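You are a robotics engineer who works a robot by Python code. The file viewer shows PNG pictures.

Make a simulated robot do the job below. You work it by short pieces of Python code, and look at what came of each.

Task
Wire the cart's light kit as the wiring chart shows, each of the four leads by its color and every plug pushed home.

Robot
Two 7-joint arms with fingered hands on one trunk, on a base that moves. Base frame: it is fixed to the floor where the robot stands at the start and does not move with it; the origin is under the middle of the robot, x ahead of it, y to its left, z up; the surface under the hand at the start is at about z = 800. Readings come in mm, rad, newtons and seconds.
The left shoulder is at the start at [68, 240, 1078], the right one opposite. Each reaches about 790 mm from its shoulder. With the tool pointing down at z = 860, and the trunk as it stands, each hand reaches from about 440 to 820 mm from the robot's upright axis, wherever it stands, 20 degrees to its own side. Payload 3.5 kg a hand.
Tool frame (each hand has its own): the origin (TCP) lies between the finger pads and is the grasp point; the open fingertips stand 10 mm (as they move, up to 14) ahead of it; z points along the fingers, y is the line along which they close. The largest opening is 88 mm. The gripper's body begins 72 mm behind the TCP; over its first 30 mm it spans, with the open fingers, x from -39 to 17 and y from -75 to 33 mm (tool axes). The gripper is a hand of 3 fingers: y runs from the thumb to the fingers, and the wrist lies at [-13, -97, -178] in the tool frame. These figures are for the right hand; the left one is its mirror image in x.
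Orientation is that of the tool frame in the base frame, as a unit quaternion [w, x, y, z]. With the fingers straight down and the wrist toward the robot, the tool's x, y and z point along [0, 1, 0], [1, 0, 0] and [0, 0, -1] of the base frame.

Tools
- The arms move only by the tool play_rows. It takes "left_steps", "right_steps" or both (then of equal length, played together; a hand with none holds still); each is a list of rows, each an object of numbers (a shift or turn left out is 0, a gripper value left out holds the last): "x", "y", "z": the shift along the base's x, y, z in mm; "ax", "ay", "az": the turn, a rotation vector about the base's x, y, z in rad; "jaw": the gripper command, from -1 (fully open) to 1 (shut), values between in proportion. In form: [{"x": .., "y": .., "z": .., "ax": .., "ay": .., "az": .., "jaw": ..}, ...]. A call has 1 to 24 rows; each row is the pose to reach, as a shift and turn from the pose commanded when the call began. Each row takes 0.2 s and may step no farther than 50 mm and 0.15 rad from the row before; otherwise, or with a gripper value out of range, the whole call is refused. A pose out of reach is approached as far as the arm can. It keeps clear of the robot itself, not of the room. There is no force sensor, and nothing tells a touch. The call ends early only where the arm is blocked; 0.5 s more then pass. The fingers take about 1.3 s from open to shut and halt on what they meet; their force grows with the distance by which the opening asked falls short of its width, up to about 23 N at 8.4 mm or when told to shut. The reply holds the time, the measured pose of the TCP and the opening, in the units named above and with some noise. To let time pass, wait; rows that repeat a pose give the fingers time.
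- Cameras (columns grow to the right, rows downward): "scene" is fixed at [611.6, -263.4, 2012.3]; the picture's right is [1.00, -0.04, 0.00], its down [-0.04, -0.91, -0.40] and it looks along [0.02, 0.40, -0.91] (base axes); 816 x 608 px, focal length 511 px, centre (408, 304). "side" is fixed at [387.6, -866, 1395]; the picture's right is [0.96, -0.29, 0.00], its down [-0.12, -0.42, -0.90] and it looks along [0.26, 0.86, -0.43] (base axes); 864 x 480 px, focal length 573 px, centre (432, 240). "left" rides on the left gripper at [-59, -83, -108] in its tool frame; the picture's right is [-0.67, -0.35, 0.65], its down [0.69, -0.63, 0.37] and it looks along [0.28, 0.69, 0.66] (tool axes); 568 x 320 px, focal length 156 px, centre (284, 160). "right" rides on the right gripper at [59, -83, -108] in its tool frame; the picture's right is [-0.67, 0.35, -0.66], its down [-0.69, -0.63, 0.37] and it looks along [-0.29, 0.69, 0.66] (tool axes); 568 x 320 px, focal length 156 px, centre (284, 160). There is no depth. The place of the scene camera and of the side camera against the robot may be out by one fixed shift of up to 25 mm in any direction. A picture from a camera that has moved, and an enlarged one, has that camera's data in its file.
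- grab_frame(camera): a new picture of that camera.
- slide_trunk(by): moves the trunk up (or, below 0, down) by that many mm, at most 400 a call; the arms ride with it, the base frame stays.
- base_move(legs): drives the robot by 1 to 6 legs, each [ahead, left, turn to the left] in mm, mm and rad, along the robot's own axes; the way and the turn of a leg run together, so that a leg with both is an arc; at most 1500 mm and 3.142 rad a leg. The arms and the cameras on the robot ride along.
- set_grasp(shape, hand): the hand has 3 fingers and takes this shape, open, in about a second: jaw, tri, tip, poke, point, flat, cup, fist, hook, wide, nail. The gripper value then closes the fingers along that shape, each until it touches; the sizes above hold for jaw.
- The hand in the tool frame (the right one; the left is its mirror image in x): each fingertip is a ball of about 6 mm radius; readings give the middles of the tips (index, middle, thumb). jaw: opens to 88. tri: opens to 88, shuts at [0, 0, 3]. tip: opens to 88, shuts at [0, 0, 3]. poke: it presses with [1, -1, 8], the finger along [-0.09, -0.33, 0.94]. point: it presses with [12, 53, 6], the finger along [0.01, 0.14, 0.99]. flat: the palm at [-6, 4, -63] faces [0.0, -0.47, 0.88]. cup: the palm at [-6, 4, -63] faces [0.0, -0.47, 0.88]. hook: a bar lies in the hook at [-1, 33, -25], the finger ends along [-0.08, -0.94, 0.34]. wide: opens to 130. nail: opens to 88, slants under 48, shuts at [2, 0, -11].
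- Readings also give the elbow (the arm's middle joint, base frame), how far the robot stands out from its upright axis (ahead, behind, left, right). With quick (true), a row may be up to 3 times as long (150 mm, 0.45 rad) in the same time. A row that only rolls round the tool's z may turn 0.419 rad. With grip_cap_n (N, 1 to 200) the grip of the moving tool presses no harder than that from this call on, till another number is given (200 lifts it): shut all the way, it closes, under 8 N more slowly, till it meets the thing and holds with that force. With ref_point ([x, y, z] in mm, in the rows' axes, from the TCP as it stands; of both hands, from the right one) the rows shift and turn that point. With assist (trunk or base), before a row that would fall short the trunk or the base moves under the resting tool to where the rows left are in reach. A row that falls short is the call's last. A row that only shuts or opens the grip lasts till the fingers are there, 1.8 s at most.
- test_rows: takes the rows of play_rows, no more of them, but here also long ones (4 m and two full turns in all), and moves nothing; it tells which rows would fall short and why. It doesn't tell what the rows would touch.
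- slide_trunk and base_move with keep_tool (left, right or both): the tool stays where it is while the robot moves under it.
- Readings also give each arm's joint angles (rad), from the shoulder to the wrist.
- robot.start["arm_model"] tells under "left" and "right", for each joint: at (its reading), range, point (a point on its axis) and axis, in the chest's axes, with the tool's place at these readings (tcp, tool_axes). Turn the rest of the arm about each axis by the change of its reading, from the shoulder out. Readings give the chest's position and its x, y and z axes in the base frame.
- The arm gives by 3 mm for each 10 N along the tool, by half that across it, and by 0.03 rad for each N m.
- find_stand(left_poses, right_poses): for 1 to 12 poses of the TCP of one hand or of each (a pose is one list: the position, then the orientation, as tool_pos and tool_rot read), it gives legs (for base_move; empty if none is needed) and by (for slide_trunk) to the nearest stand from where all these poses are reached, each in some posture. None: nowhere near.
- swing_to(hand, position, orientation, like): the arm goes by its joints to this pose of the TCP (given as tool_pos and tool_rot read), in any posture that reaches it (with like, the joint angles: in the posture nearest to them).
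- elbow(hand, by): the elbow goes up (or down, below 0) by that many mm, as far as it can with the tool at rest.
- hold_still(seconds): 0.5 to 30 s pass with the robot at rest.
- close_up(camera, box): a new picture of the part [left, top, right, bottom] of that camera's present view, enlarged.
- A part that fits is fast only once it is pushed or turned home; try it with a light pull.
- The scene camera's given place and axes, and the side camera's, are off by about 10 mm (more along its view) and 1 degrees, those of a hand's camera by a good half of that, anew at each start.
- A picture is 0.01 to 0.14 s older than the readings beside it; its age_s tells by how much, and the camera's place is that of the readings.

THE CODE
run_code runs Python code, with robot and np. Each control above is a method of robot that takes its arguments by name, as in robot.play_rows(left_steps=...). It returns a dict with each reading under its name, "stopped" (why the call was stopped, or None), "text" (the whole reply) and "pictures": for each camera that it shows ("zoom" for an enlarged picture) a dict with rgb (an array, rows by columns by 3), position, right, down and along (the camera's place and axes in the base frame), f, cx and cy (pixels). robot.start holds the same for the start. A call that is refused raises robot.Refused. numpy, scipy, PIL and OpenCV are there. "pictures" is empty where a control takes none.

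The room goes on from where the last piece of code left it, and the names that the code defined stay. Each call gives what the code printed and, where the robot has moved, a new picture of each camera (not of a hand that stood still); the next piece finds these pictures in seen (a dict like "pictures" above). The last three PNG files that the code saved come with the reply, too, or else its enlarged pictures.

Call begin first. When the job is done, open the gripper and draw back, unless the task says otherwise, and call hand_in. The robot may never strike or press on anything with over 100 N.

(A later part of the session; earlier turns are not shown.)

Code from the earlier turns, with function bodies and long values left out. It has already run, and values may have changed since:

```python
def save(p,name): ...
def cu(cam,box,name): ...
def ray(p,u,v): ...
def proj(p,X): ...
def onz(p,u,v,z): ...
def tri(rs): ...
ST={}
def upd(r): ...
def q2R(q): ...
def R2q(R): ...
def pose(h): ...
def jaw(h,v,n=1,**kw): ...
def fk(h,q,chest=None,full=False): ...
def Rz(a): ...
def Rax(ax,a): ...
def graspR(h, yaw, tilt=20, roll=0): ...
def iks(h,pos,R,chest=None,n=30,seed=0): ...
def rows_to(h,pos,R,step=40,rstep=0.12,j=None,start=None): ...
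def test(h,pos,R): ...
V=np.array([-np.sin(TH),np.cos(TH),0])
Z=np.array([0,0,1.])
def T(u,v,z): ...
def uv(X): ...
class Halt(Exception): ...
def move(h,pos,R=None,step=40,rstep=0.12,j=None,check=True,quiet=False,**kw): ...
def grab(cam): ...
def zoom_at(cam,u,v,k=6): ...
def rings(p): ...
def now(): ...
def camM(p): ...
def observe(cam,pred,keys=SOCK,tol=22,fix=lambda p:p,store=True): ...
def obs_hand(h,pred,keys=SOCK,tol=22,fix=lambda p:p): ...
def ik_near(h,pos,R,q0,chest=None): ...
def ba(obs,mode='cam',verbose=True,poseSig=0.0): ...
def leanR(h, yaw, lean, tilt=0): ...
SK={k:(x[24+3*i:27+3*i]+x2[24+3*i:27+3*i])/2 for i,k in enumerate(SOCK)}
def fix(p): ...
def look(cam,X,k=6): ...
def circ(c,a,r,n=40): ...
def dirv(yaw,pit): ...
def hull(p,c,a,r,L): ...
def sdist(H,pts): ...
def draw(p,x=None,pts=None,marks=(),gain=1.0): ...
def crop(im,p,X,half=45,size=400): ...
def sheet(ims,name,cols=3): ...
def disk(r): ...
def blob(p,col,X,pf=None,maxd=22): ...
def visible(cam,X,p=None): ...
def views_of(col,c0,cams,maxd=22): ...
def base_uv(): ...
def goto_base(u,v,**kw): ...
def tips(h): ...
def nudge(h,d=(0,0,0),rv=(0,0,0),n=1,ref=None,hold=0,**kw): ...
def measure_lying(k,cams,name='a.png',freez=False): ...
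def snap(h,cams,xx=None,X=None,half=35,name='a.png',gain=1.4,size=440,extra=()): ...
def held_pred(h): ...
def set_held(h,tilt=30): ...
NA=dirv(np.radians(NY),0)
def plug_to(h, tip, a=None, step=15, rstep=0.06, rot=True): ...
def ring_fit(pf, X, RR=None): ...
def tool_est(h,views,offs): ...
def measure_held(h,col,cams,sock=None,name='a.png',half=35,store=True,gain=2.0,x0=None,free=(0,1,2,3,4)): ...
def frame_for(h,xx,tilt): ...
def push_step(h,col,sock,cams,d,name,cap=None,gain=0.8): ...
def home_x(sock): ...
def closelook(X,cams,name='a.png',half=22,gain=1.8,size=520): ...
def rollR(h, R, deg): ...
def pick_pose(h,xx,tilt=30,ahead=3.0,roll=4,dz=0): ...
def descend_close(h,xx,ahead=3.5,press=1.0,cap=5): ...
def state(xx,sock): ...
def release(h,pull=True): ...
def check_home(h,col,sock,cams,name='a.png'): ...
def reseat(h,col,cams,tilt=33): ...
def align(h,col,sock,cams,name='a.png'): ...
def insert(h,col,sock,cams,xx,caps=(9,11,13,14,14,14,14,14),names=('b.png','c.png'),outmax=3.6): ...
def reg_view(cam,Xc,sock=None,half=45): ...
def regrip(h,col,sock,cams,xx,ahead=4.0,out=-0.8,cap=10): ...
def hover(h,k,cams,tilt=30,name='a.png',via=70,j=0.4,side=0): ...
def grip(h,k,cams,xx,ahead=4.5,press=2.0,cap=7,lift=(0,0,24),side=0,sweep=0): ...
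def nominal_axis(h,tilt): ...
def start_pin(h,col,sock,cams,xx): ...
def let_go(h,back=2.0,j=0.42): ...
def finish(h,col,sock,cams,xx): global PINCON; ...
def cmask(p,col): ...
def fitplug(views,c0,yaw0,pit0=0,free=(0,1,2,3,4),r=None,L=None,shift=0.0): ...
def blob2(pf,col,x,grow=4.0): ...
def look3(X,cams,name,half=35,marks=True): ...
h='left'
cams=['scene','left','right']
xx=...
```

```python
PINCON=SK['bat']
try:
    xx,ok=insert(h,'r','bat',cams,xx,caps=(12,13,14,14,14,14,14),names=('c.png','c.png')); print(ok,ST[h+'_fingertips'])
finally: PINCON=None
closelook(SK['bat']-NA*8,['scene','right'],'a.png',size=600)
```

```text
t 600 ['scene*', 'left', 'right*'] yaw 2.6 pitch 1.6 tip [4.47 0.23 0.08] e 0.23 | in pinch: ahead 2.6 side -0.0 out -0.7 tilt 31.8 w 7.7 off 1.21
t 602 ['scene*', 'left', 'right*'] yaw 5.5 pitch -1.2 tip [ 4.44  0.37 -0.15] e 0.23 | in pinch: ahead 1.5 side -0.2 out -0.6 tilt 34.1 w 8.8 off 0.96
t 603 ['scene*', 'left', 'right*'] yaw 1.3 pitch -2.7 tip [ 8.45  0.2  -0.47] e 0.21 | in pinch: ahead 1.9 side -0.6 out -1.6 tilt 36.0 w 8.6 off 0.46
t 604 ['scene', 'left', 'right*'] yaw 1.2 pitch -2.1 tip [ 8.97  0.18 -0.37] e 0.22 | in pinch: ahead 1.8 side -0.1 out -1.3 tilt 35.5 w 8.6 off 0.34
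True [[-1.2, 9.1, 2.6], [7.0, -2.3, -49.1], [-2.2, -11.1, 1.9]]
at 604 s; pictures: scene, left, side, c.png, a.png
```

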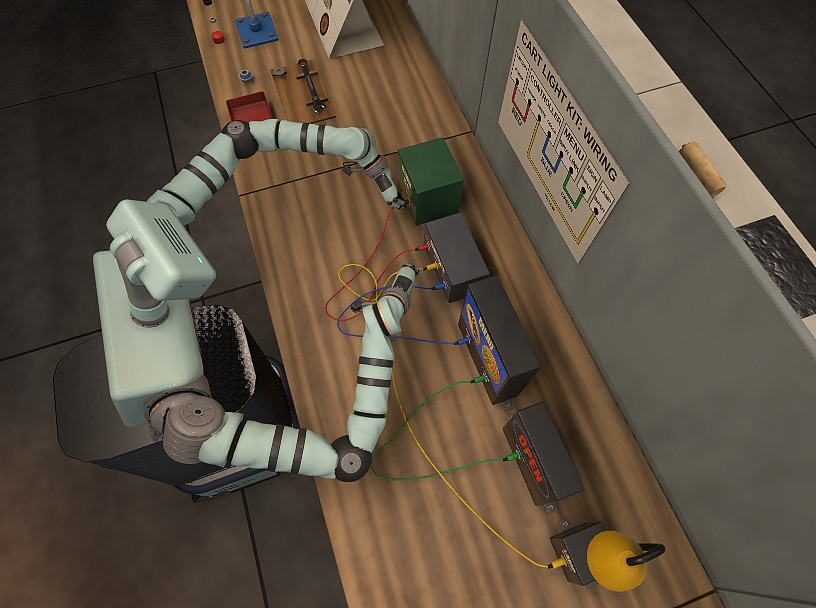

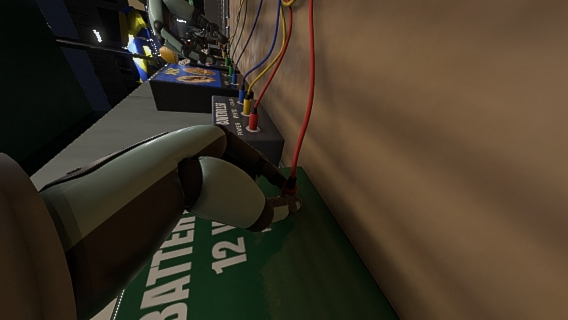

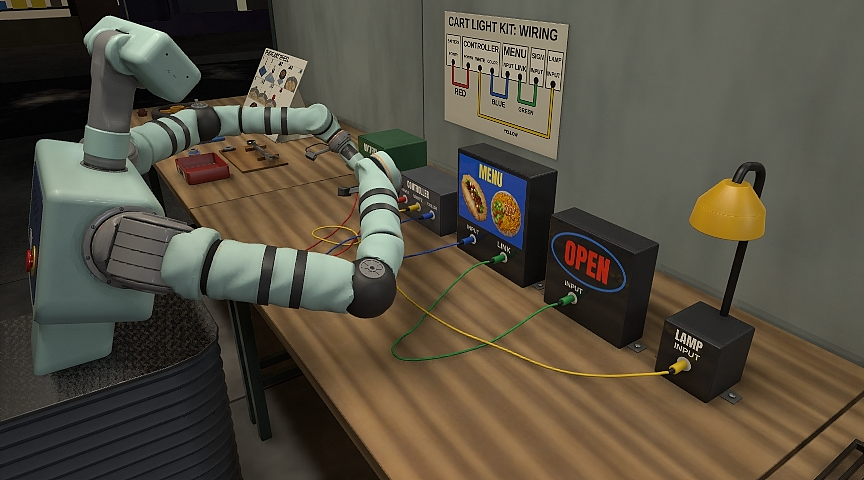

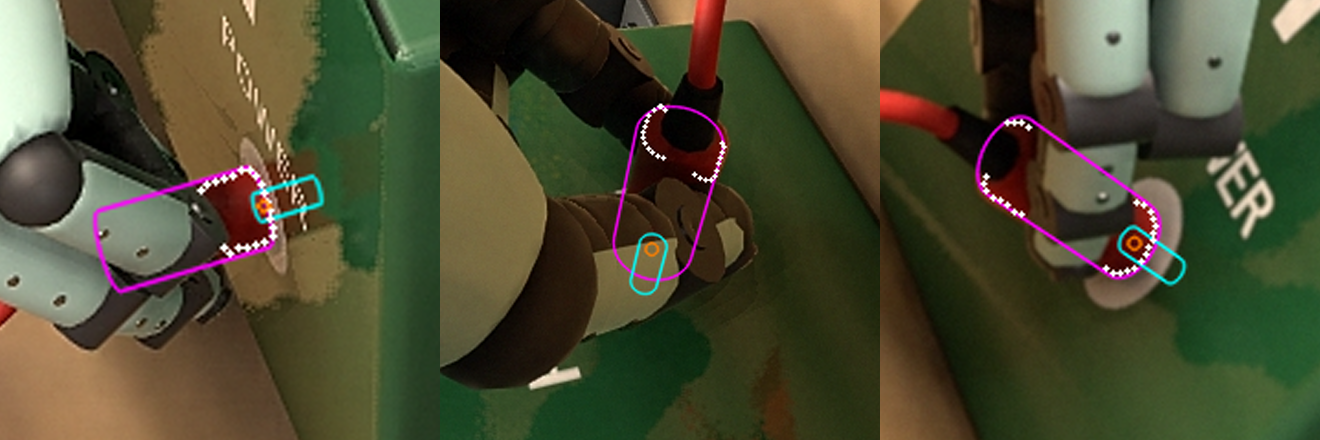

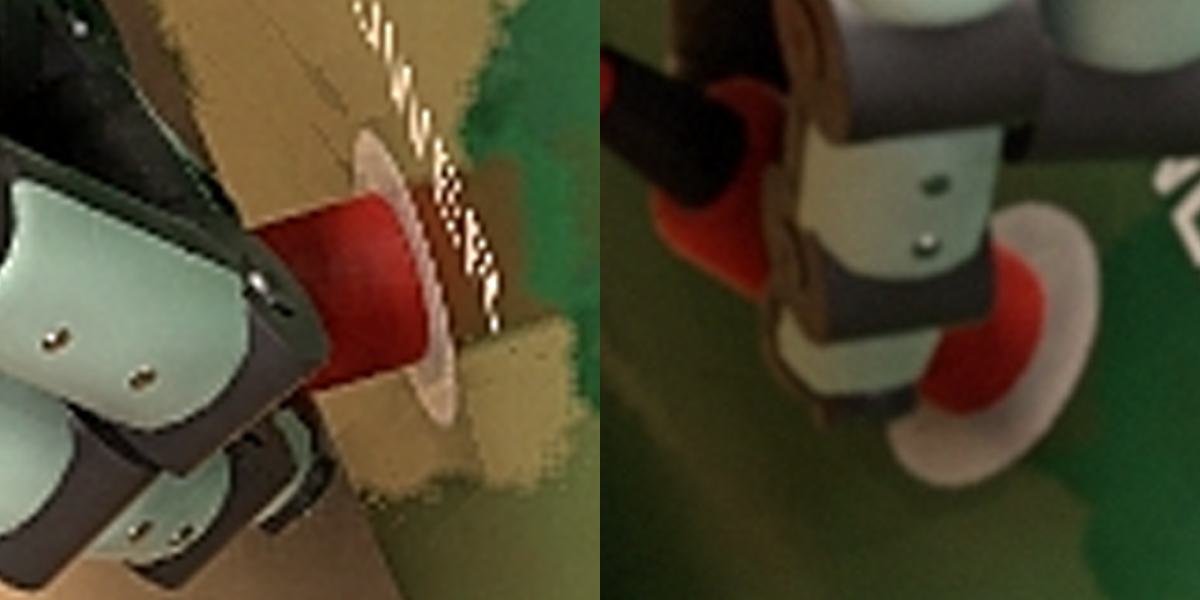

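```python
PINCON=SK['bat']
try:
    for i in range(2):
        nudge(h,NA*1.6-Z*0.3+V*0.2,n=2,grip_cap_n=14); now()
        xx=measure_held(h,'r',cams,'bat','c.png',x0=xx)
finally: PINCON=None
nudge(h,-NA*3.5,n=1); release(h); check_home(h,'r','bat',['scene','left','right'])
```

```text
t 605 ['scene', 'left', 'right*'] yaw 2.7 pitch -3.8 tip [ 8.76  0.39 -0.61] e 0.21 | in pinch: ahead 1.5 side 0.1 out -0.6 tilt 36.9 w 7.6 off 0.94
t 606 ['scene', 'left', 'right*'] yaw 3.1 pitch -3.3 tip [ 8.85  0.43 -0.56] e 0.22 | in pinch: ahead 1.5 side 0.3 out -0.4 tilt 36.5 w 7.8 off 1.11
t 612 ['scene*', 'left*', 'right*'] yaw -1.0 pitch -2.7 tip [ 8.88 -0.28 -0.57] e 0.22 | in pinch: ahead 75.3 side 1.5 out 44.8 tilt 36.1 w 29.5 off 0.32
bat barrel centre from ring [-13.69   0.2    0.5 ]
at 612 s; pictures: scene, left, side, c.png, a.png
```

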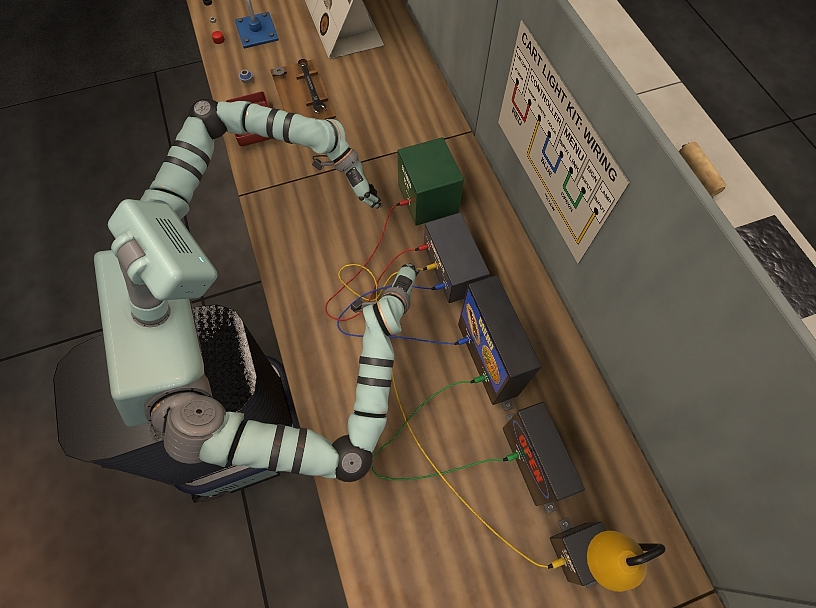

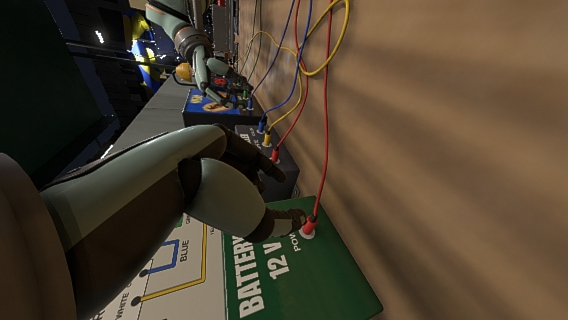

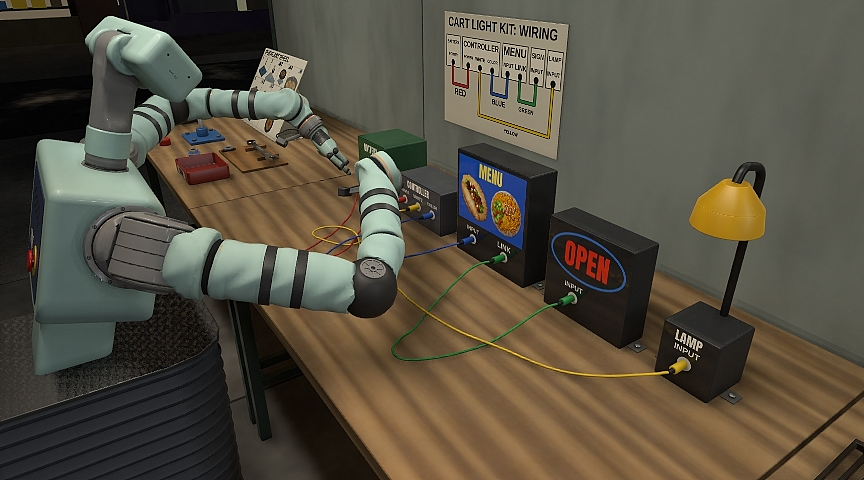

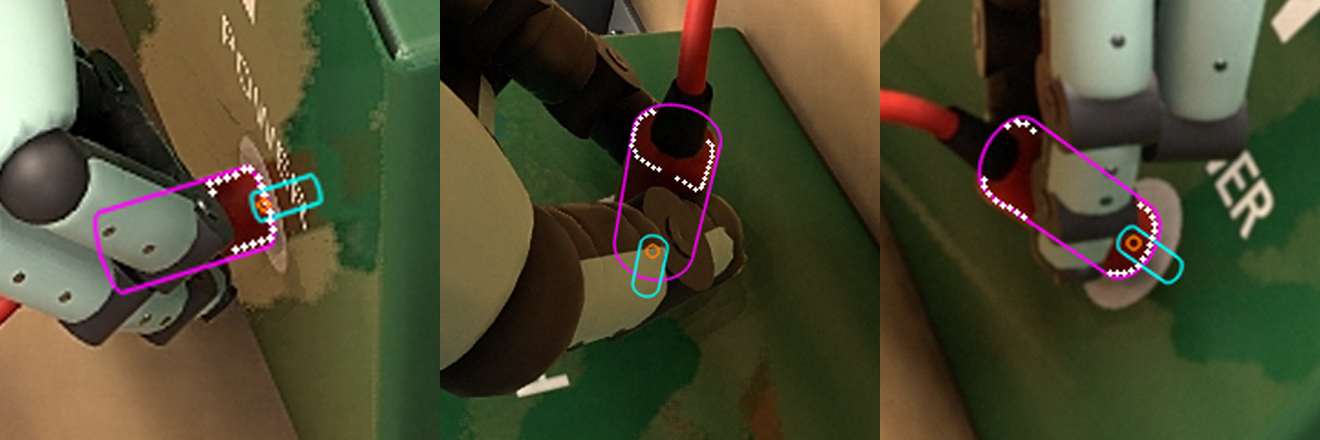

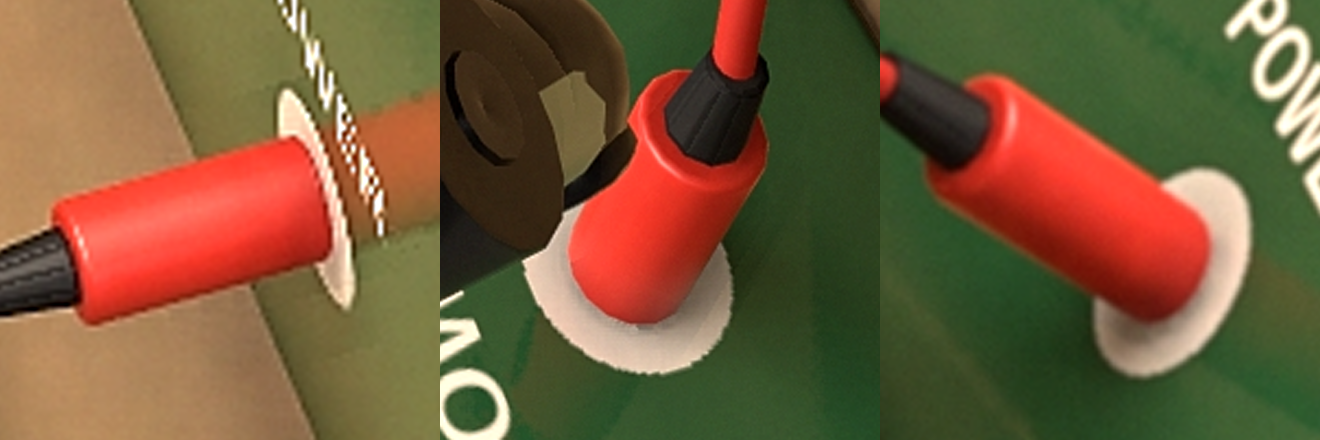

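```python
nudge('left',-NA*40+Z*50,n=3)
nudge('right',-NA*40+Z*60,n=3); now()
print(uv(pose('left')[0]),uv(pose('right')[0]))
COL=dict(bat='r',cP='r',cW='y',cC='b',mI='b',mL='g',sI='g',lI='y')
ims=[]
for s,c in COL.items():
    z=reg_view('scene',SK[s]-NA*10,s)
    if z is None: print(s,'hidden'); continue
    im=np.clip(np.asarray(z['rgb']).astype(float)*1.5,0,255).astype(np.uint8)
    ims.append(crop(im,z,SK[s]-NA*10,24,330))
sheet(ims,'a.png',4)
```

```text
[665.22 345.09 946.2 ] [662.08  91.56 952.9 ]
at 615 s; pictures: scene, right, left, side, a.png
```

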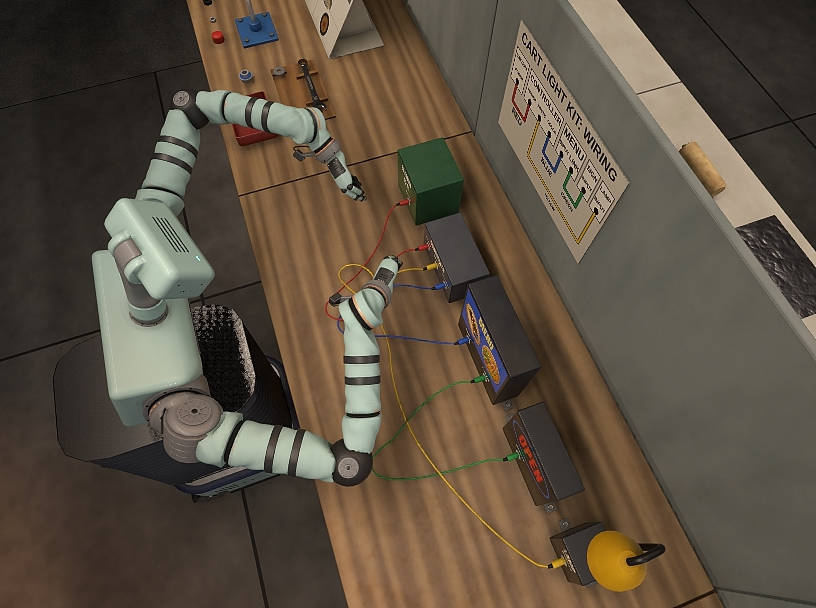

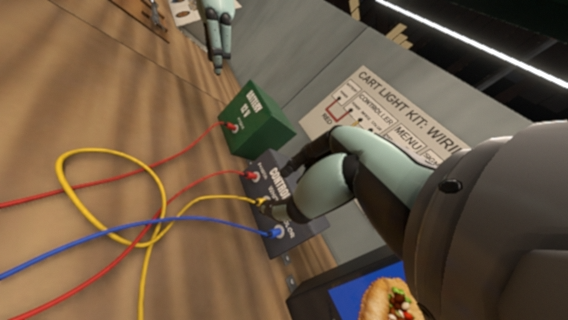

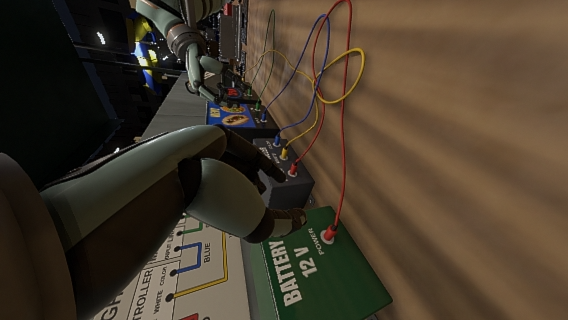

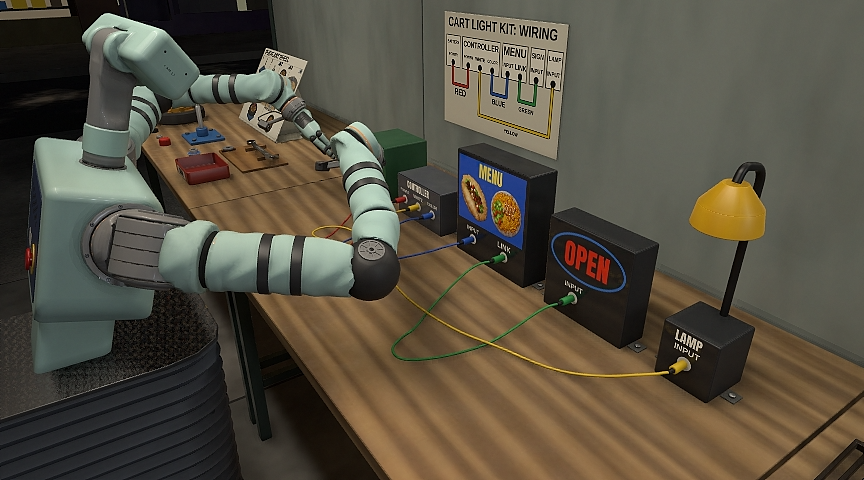

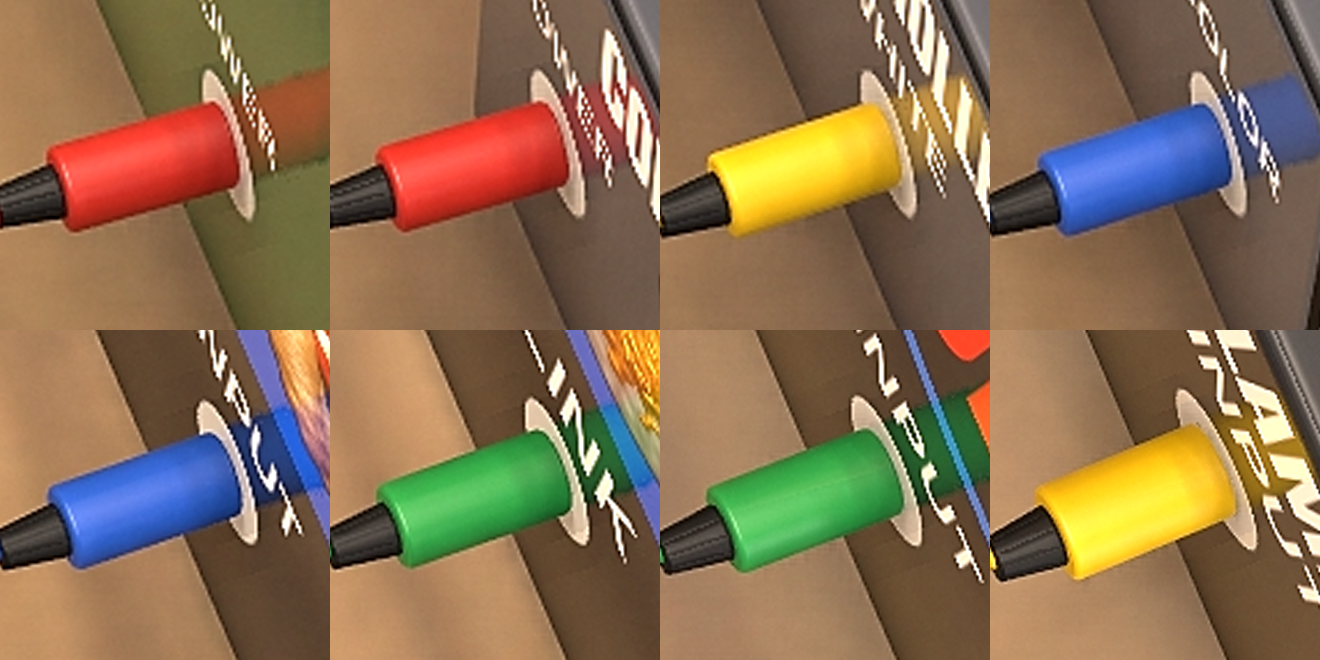

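```python
p,R=pose('right'); move('right',T(560,-130,985),R,step=30)
p,R=pose('left'); move('left',T(590,350,985),R,step=30)
jaw('left',-0.6,2); jaw('right',-0.6,2)
upd(robot.hold_still(seconds=5)); now()
YTH=0.48
for s,c in COL.items():
    try: check_home('right',c,s,['scene','side'],name=None)
    except Exception as e: print(s,'err',e)
cu('side',[430,0,580,165],'a.png')
cu('side',[340,120,760,420],'b.png')
cu('scene',[290,130,690,600],'c.png')
```

```text
right at uv [ 556.88 -132.18  983.9 ] err [-3.12 -2.18 -1.1 ] ang 0.3 w 29.8
left at uv [586.24 349.79 984.9 ] err [-3.76 -0.21 -0.1 ] ang 0.1 w 29.5
t 628 ['scene*'] yaw 3.1 pitch -5.8 tip [ 18.24  27.22 -39.85] e 0.11 | in pinch: ahead 273.6 side 394.9 out 292.7 tilt 23.9 w 72.6 off 0.0
bat barrel centre from ring [ -4.22  26.12 -37.58]
t 628 ['scene*', 'side*'] yaw -0.5 pitch -1.5 tip [ 9.33  0.67 -0.67] e 0.15 | in pinch: ahead 222.7 side 292.2 out 229.9 tilt 18.7 w 72.6 off 0.11
cP barrel centre from ring [-13.27   0.97  -0.09]
t 628 ['scene*', 'side*'] yaw 0.3 pitch 0.6 tip [9.28 0.27 0.31] e 0.14 | in pinch: ahead 221.9 side 253.3 out 214.9 tilt 17.0 w 72.6 off 0.17
cW barrel centre from ring [-13.32   0.26   0.09]
t 628 ['scene*', 'side*'] yaw 0.5 pitch -0.7 tip [9.79 0.25 0.08] e 0.14 | in pinch: ahead 226.0 side 215.4 out 190.8 tilt 18.4 w 72.6 off 0.18
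cC barrel centre from ring [-12.8    0.16   0.37]
t 628 ['scene*', 'side*'] yaw 0.4 pitch 0.2 tip [9.61 0.22 0.16] e 0.15 | in pinch: ahead 222.1 side 115.8 out 146.1 tilt 17.4 w 72.6 off 0.12
mI barrel centre from ring [-12.99   0.15   0.08]
t 628 ['scene*', 'side*'] yaw 0.1 pitch 0.1 tip [9.59 0.3  0.36] e 0.13 | in pinch: ahead 222.1 side 51.9 out 114.4 tilt 17.5 w 72.6 off 0.16
mL barrel centre from ring [-13.01   0.38   0.34]
t 628 ['scene*', 'side*'] yaw 0.1 pitch 0.0 tip [9.69 0.31 0.06] e 0.12 | in pinch: ahead 221.8 side -66.7 out 56.5 tilt 17.5 w 72.6 off 0.17
sI barrel centre from ring [-12.91   0.35   0.05]
t 628 ['scene*', 'side*'] yaw 0.3 pitch -1.5 tip [ 9.8   0.25 -0.86] e 0.12 | in pinch: ahead 224.6 side -207.1 out -18.6 tilt 19.0 w 72.6 off 0.25
lI barrel centre from ring [-12.79   0.25  -0.29]
at 628 s; pictures: scene, right, left, side, a.png, b.png, c.png
```

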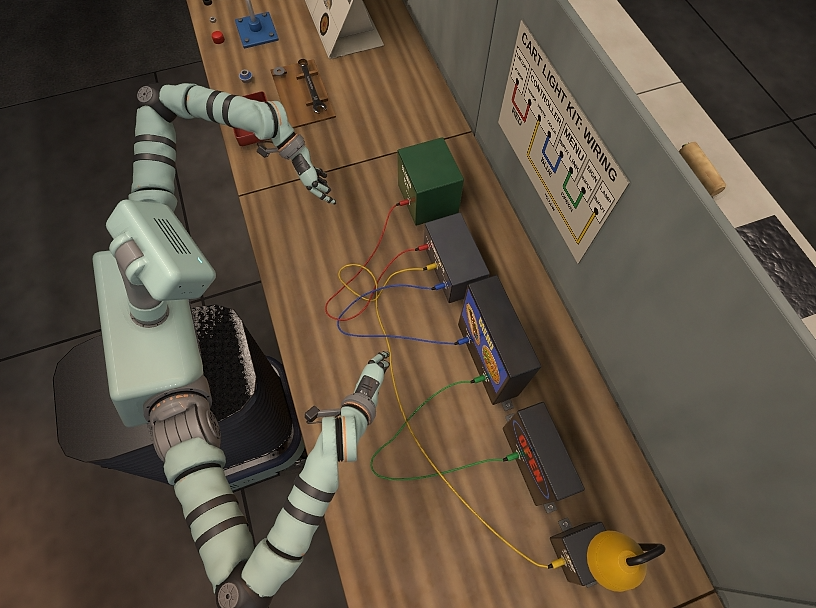

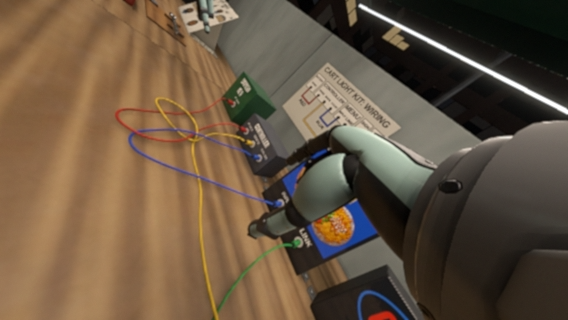

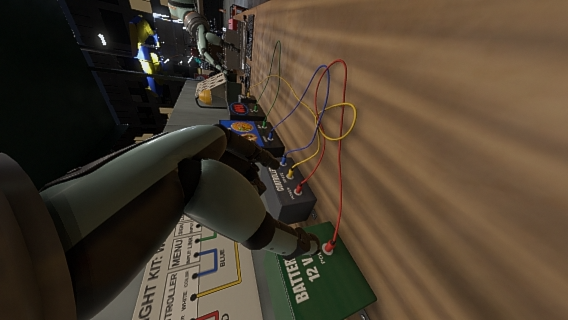

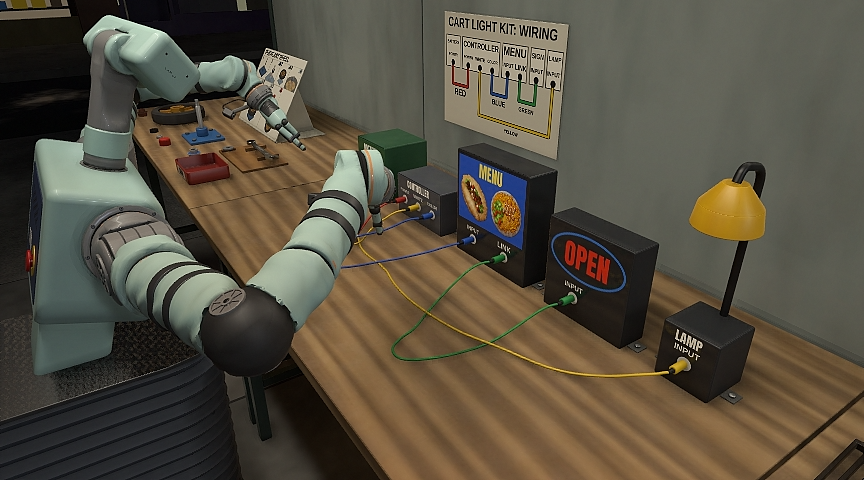

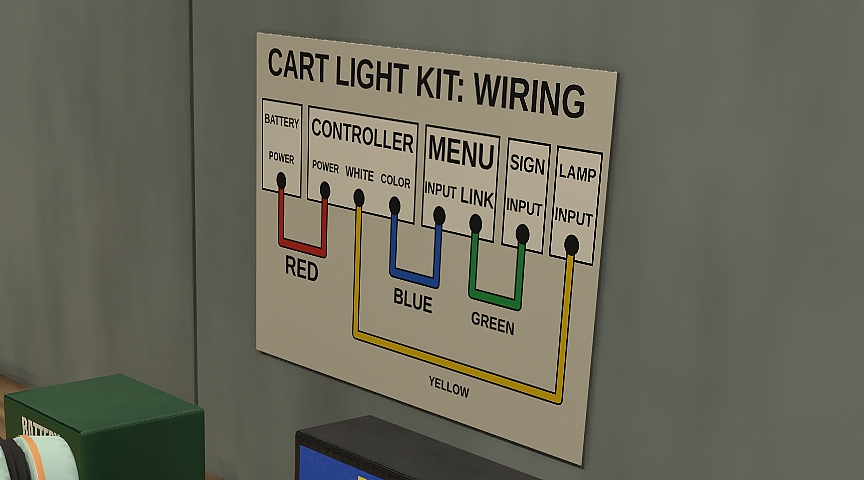

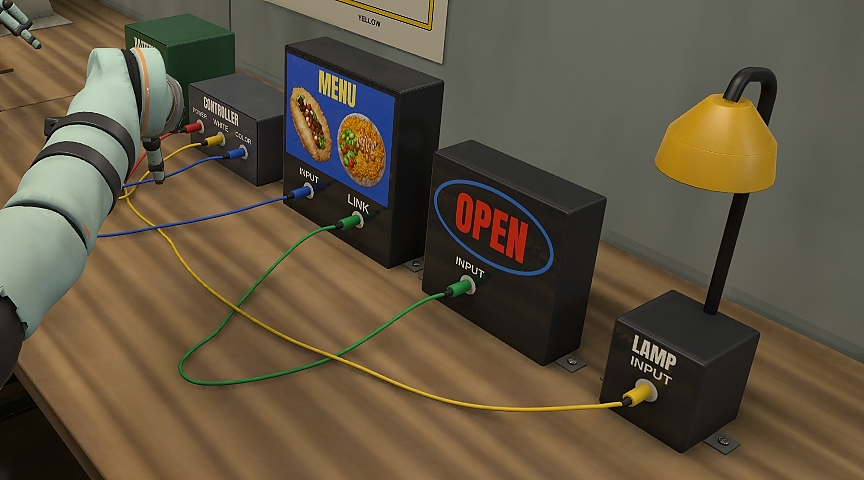

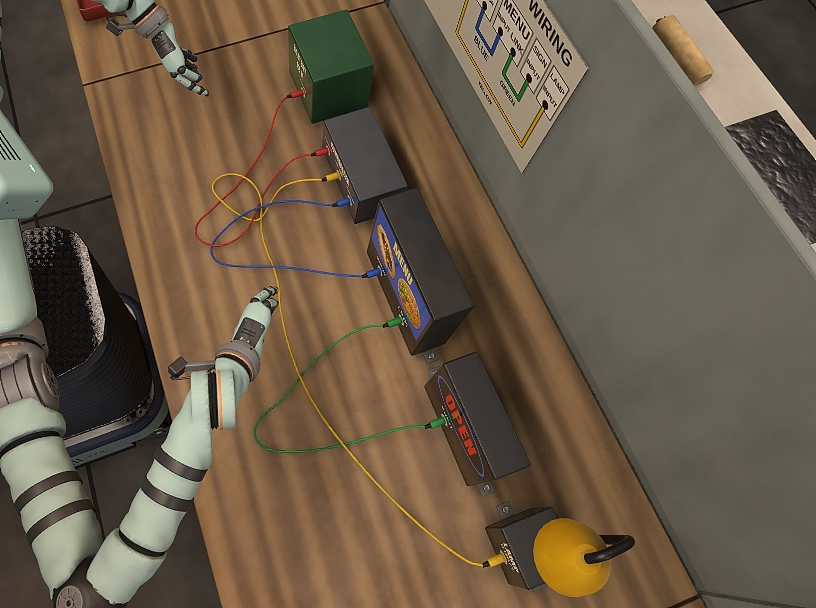

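```python
check_home('left','r','bat',['scene','left','right'],name='a.png')
check_home('left','r','cP',['scene','left','right'],name='b.png')
print(uv(pose('left')[0]),uv(pose('right')[0]))
```

```text
t 628 ['scene*', 'left*', 'right*'] yaw -0.5 pitch -4.6 tip [ 8.81  0.41 -1.55] e 0.21 | in pinch: ahead 201.4 side 2.1 out 120.8 tilt 38.0 w 71.5 off 0.34
bat barrel centre from ring [-13.71   0.69   0.26]
t 628 ['scene*', 'left*', 'right*'] yaw -0.9 pitch -1.3 tip [ 8.67  0.21 -0.39] e 0.17 | in pinch: ahead 196.9 side 152.8 out 135.1 tilt 34.7 w 71.5 off 0.55
cP barrel centre from ring [-13.92   0.68   0.11]
[586.2  350.33 984.5 ] [ 556.15 -131.85  985.5 ]
at 628 s; pictures: a.png, b.png
```

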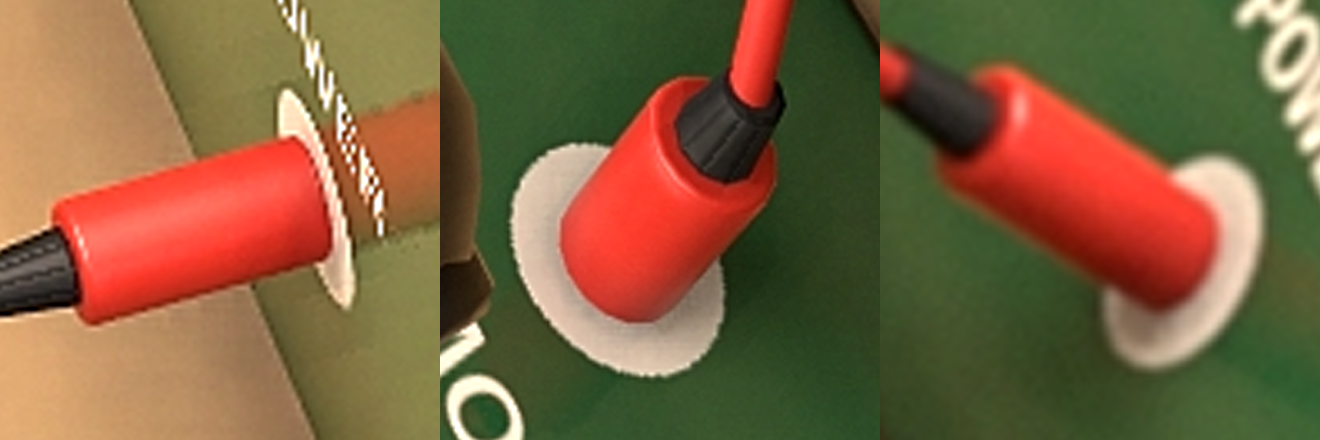

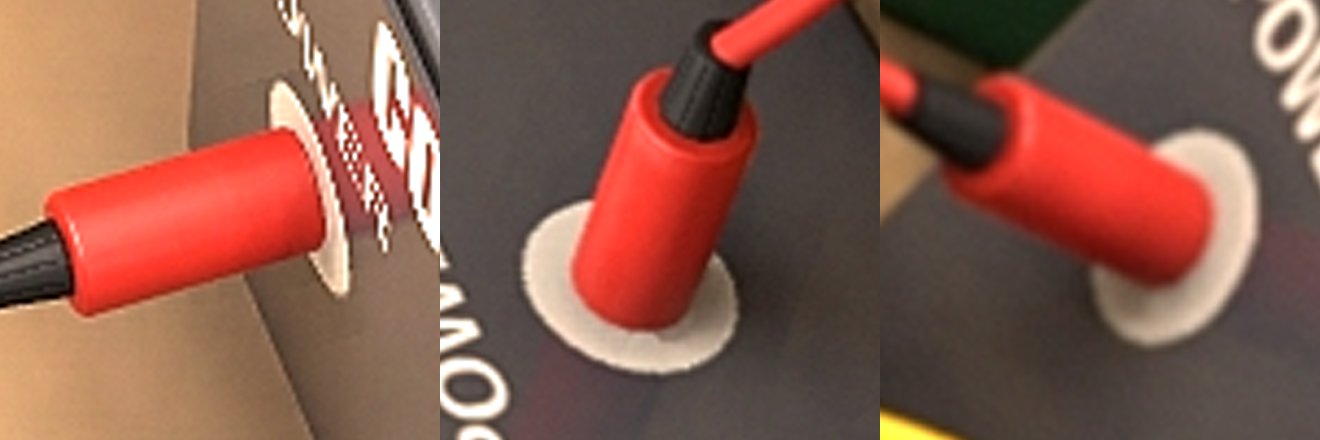

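Request:
hand_in()

```text
Handed in.
```

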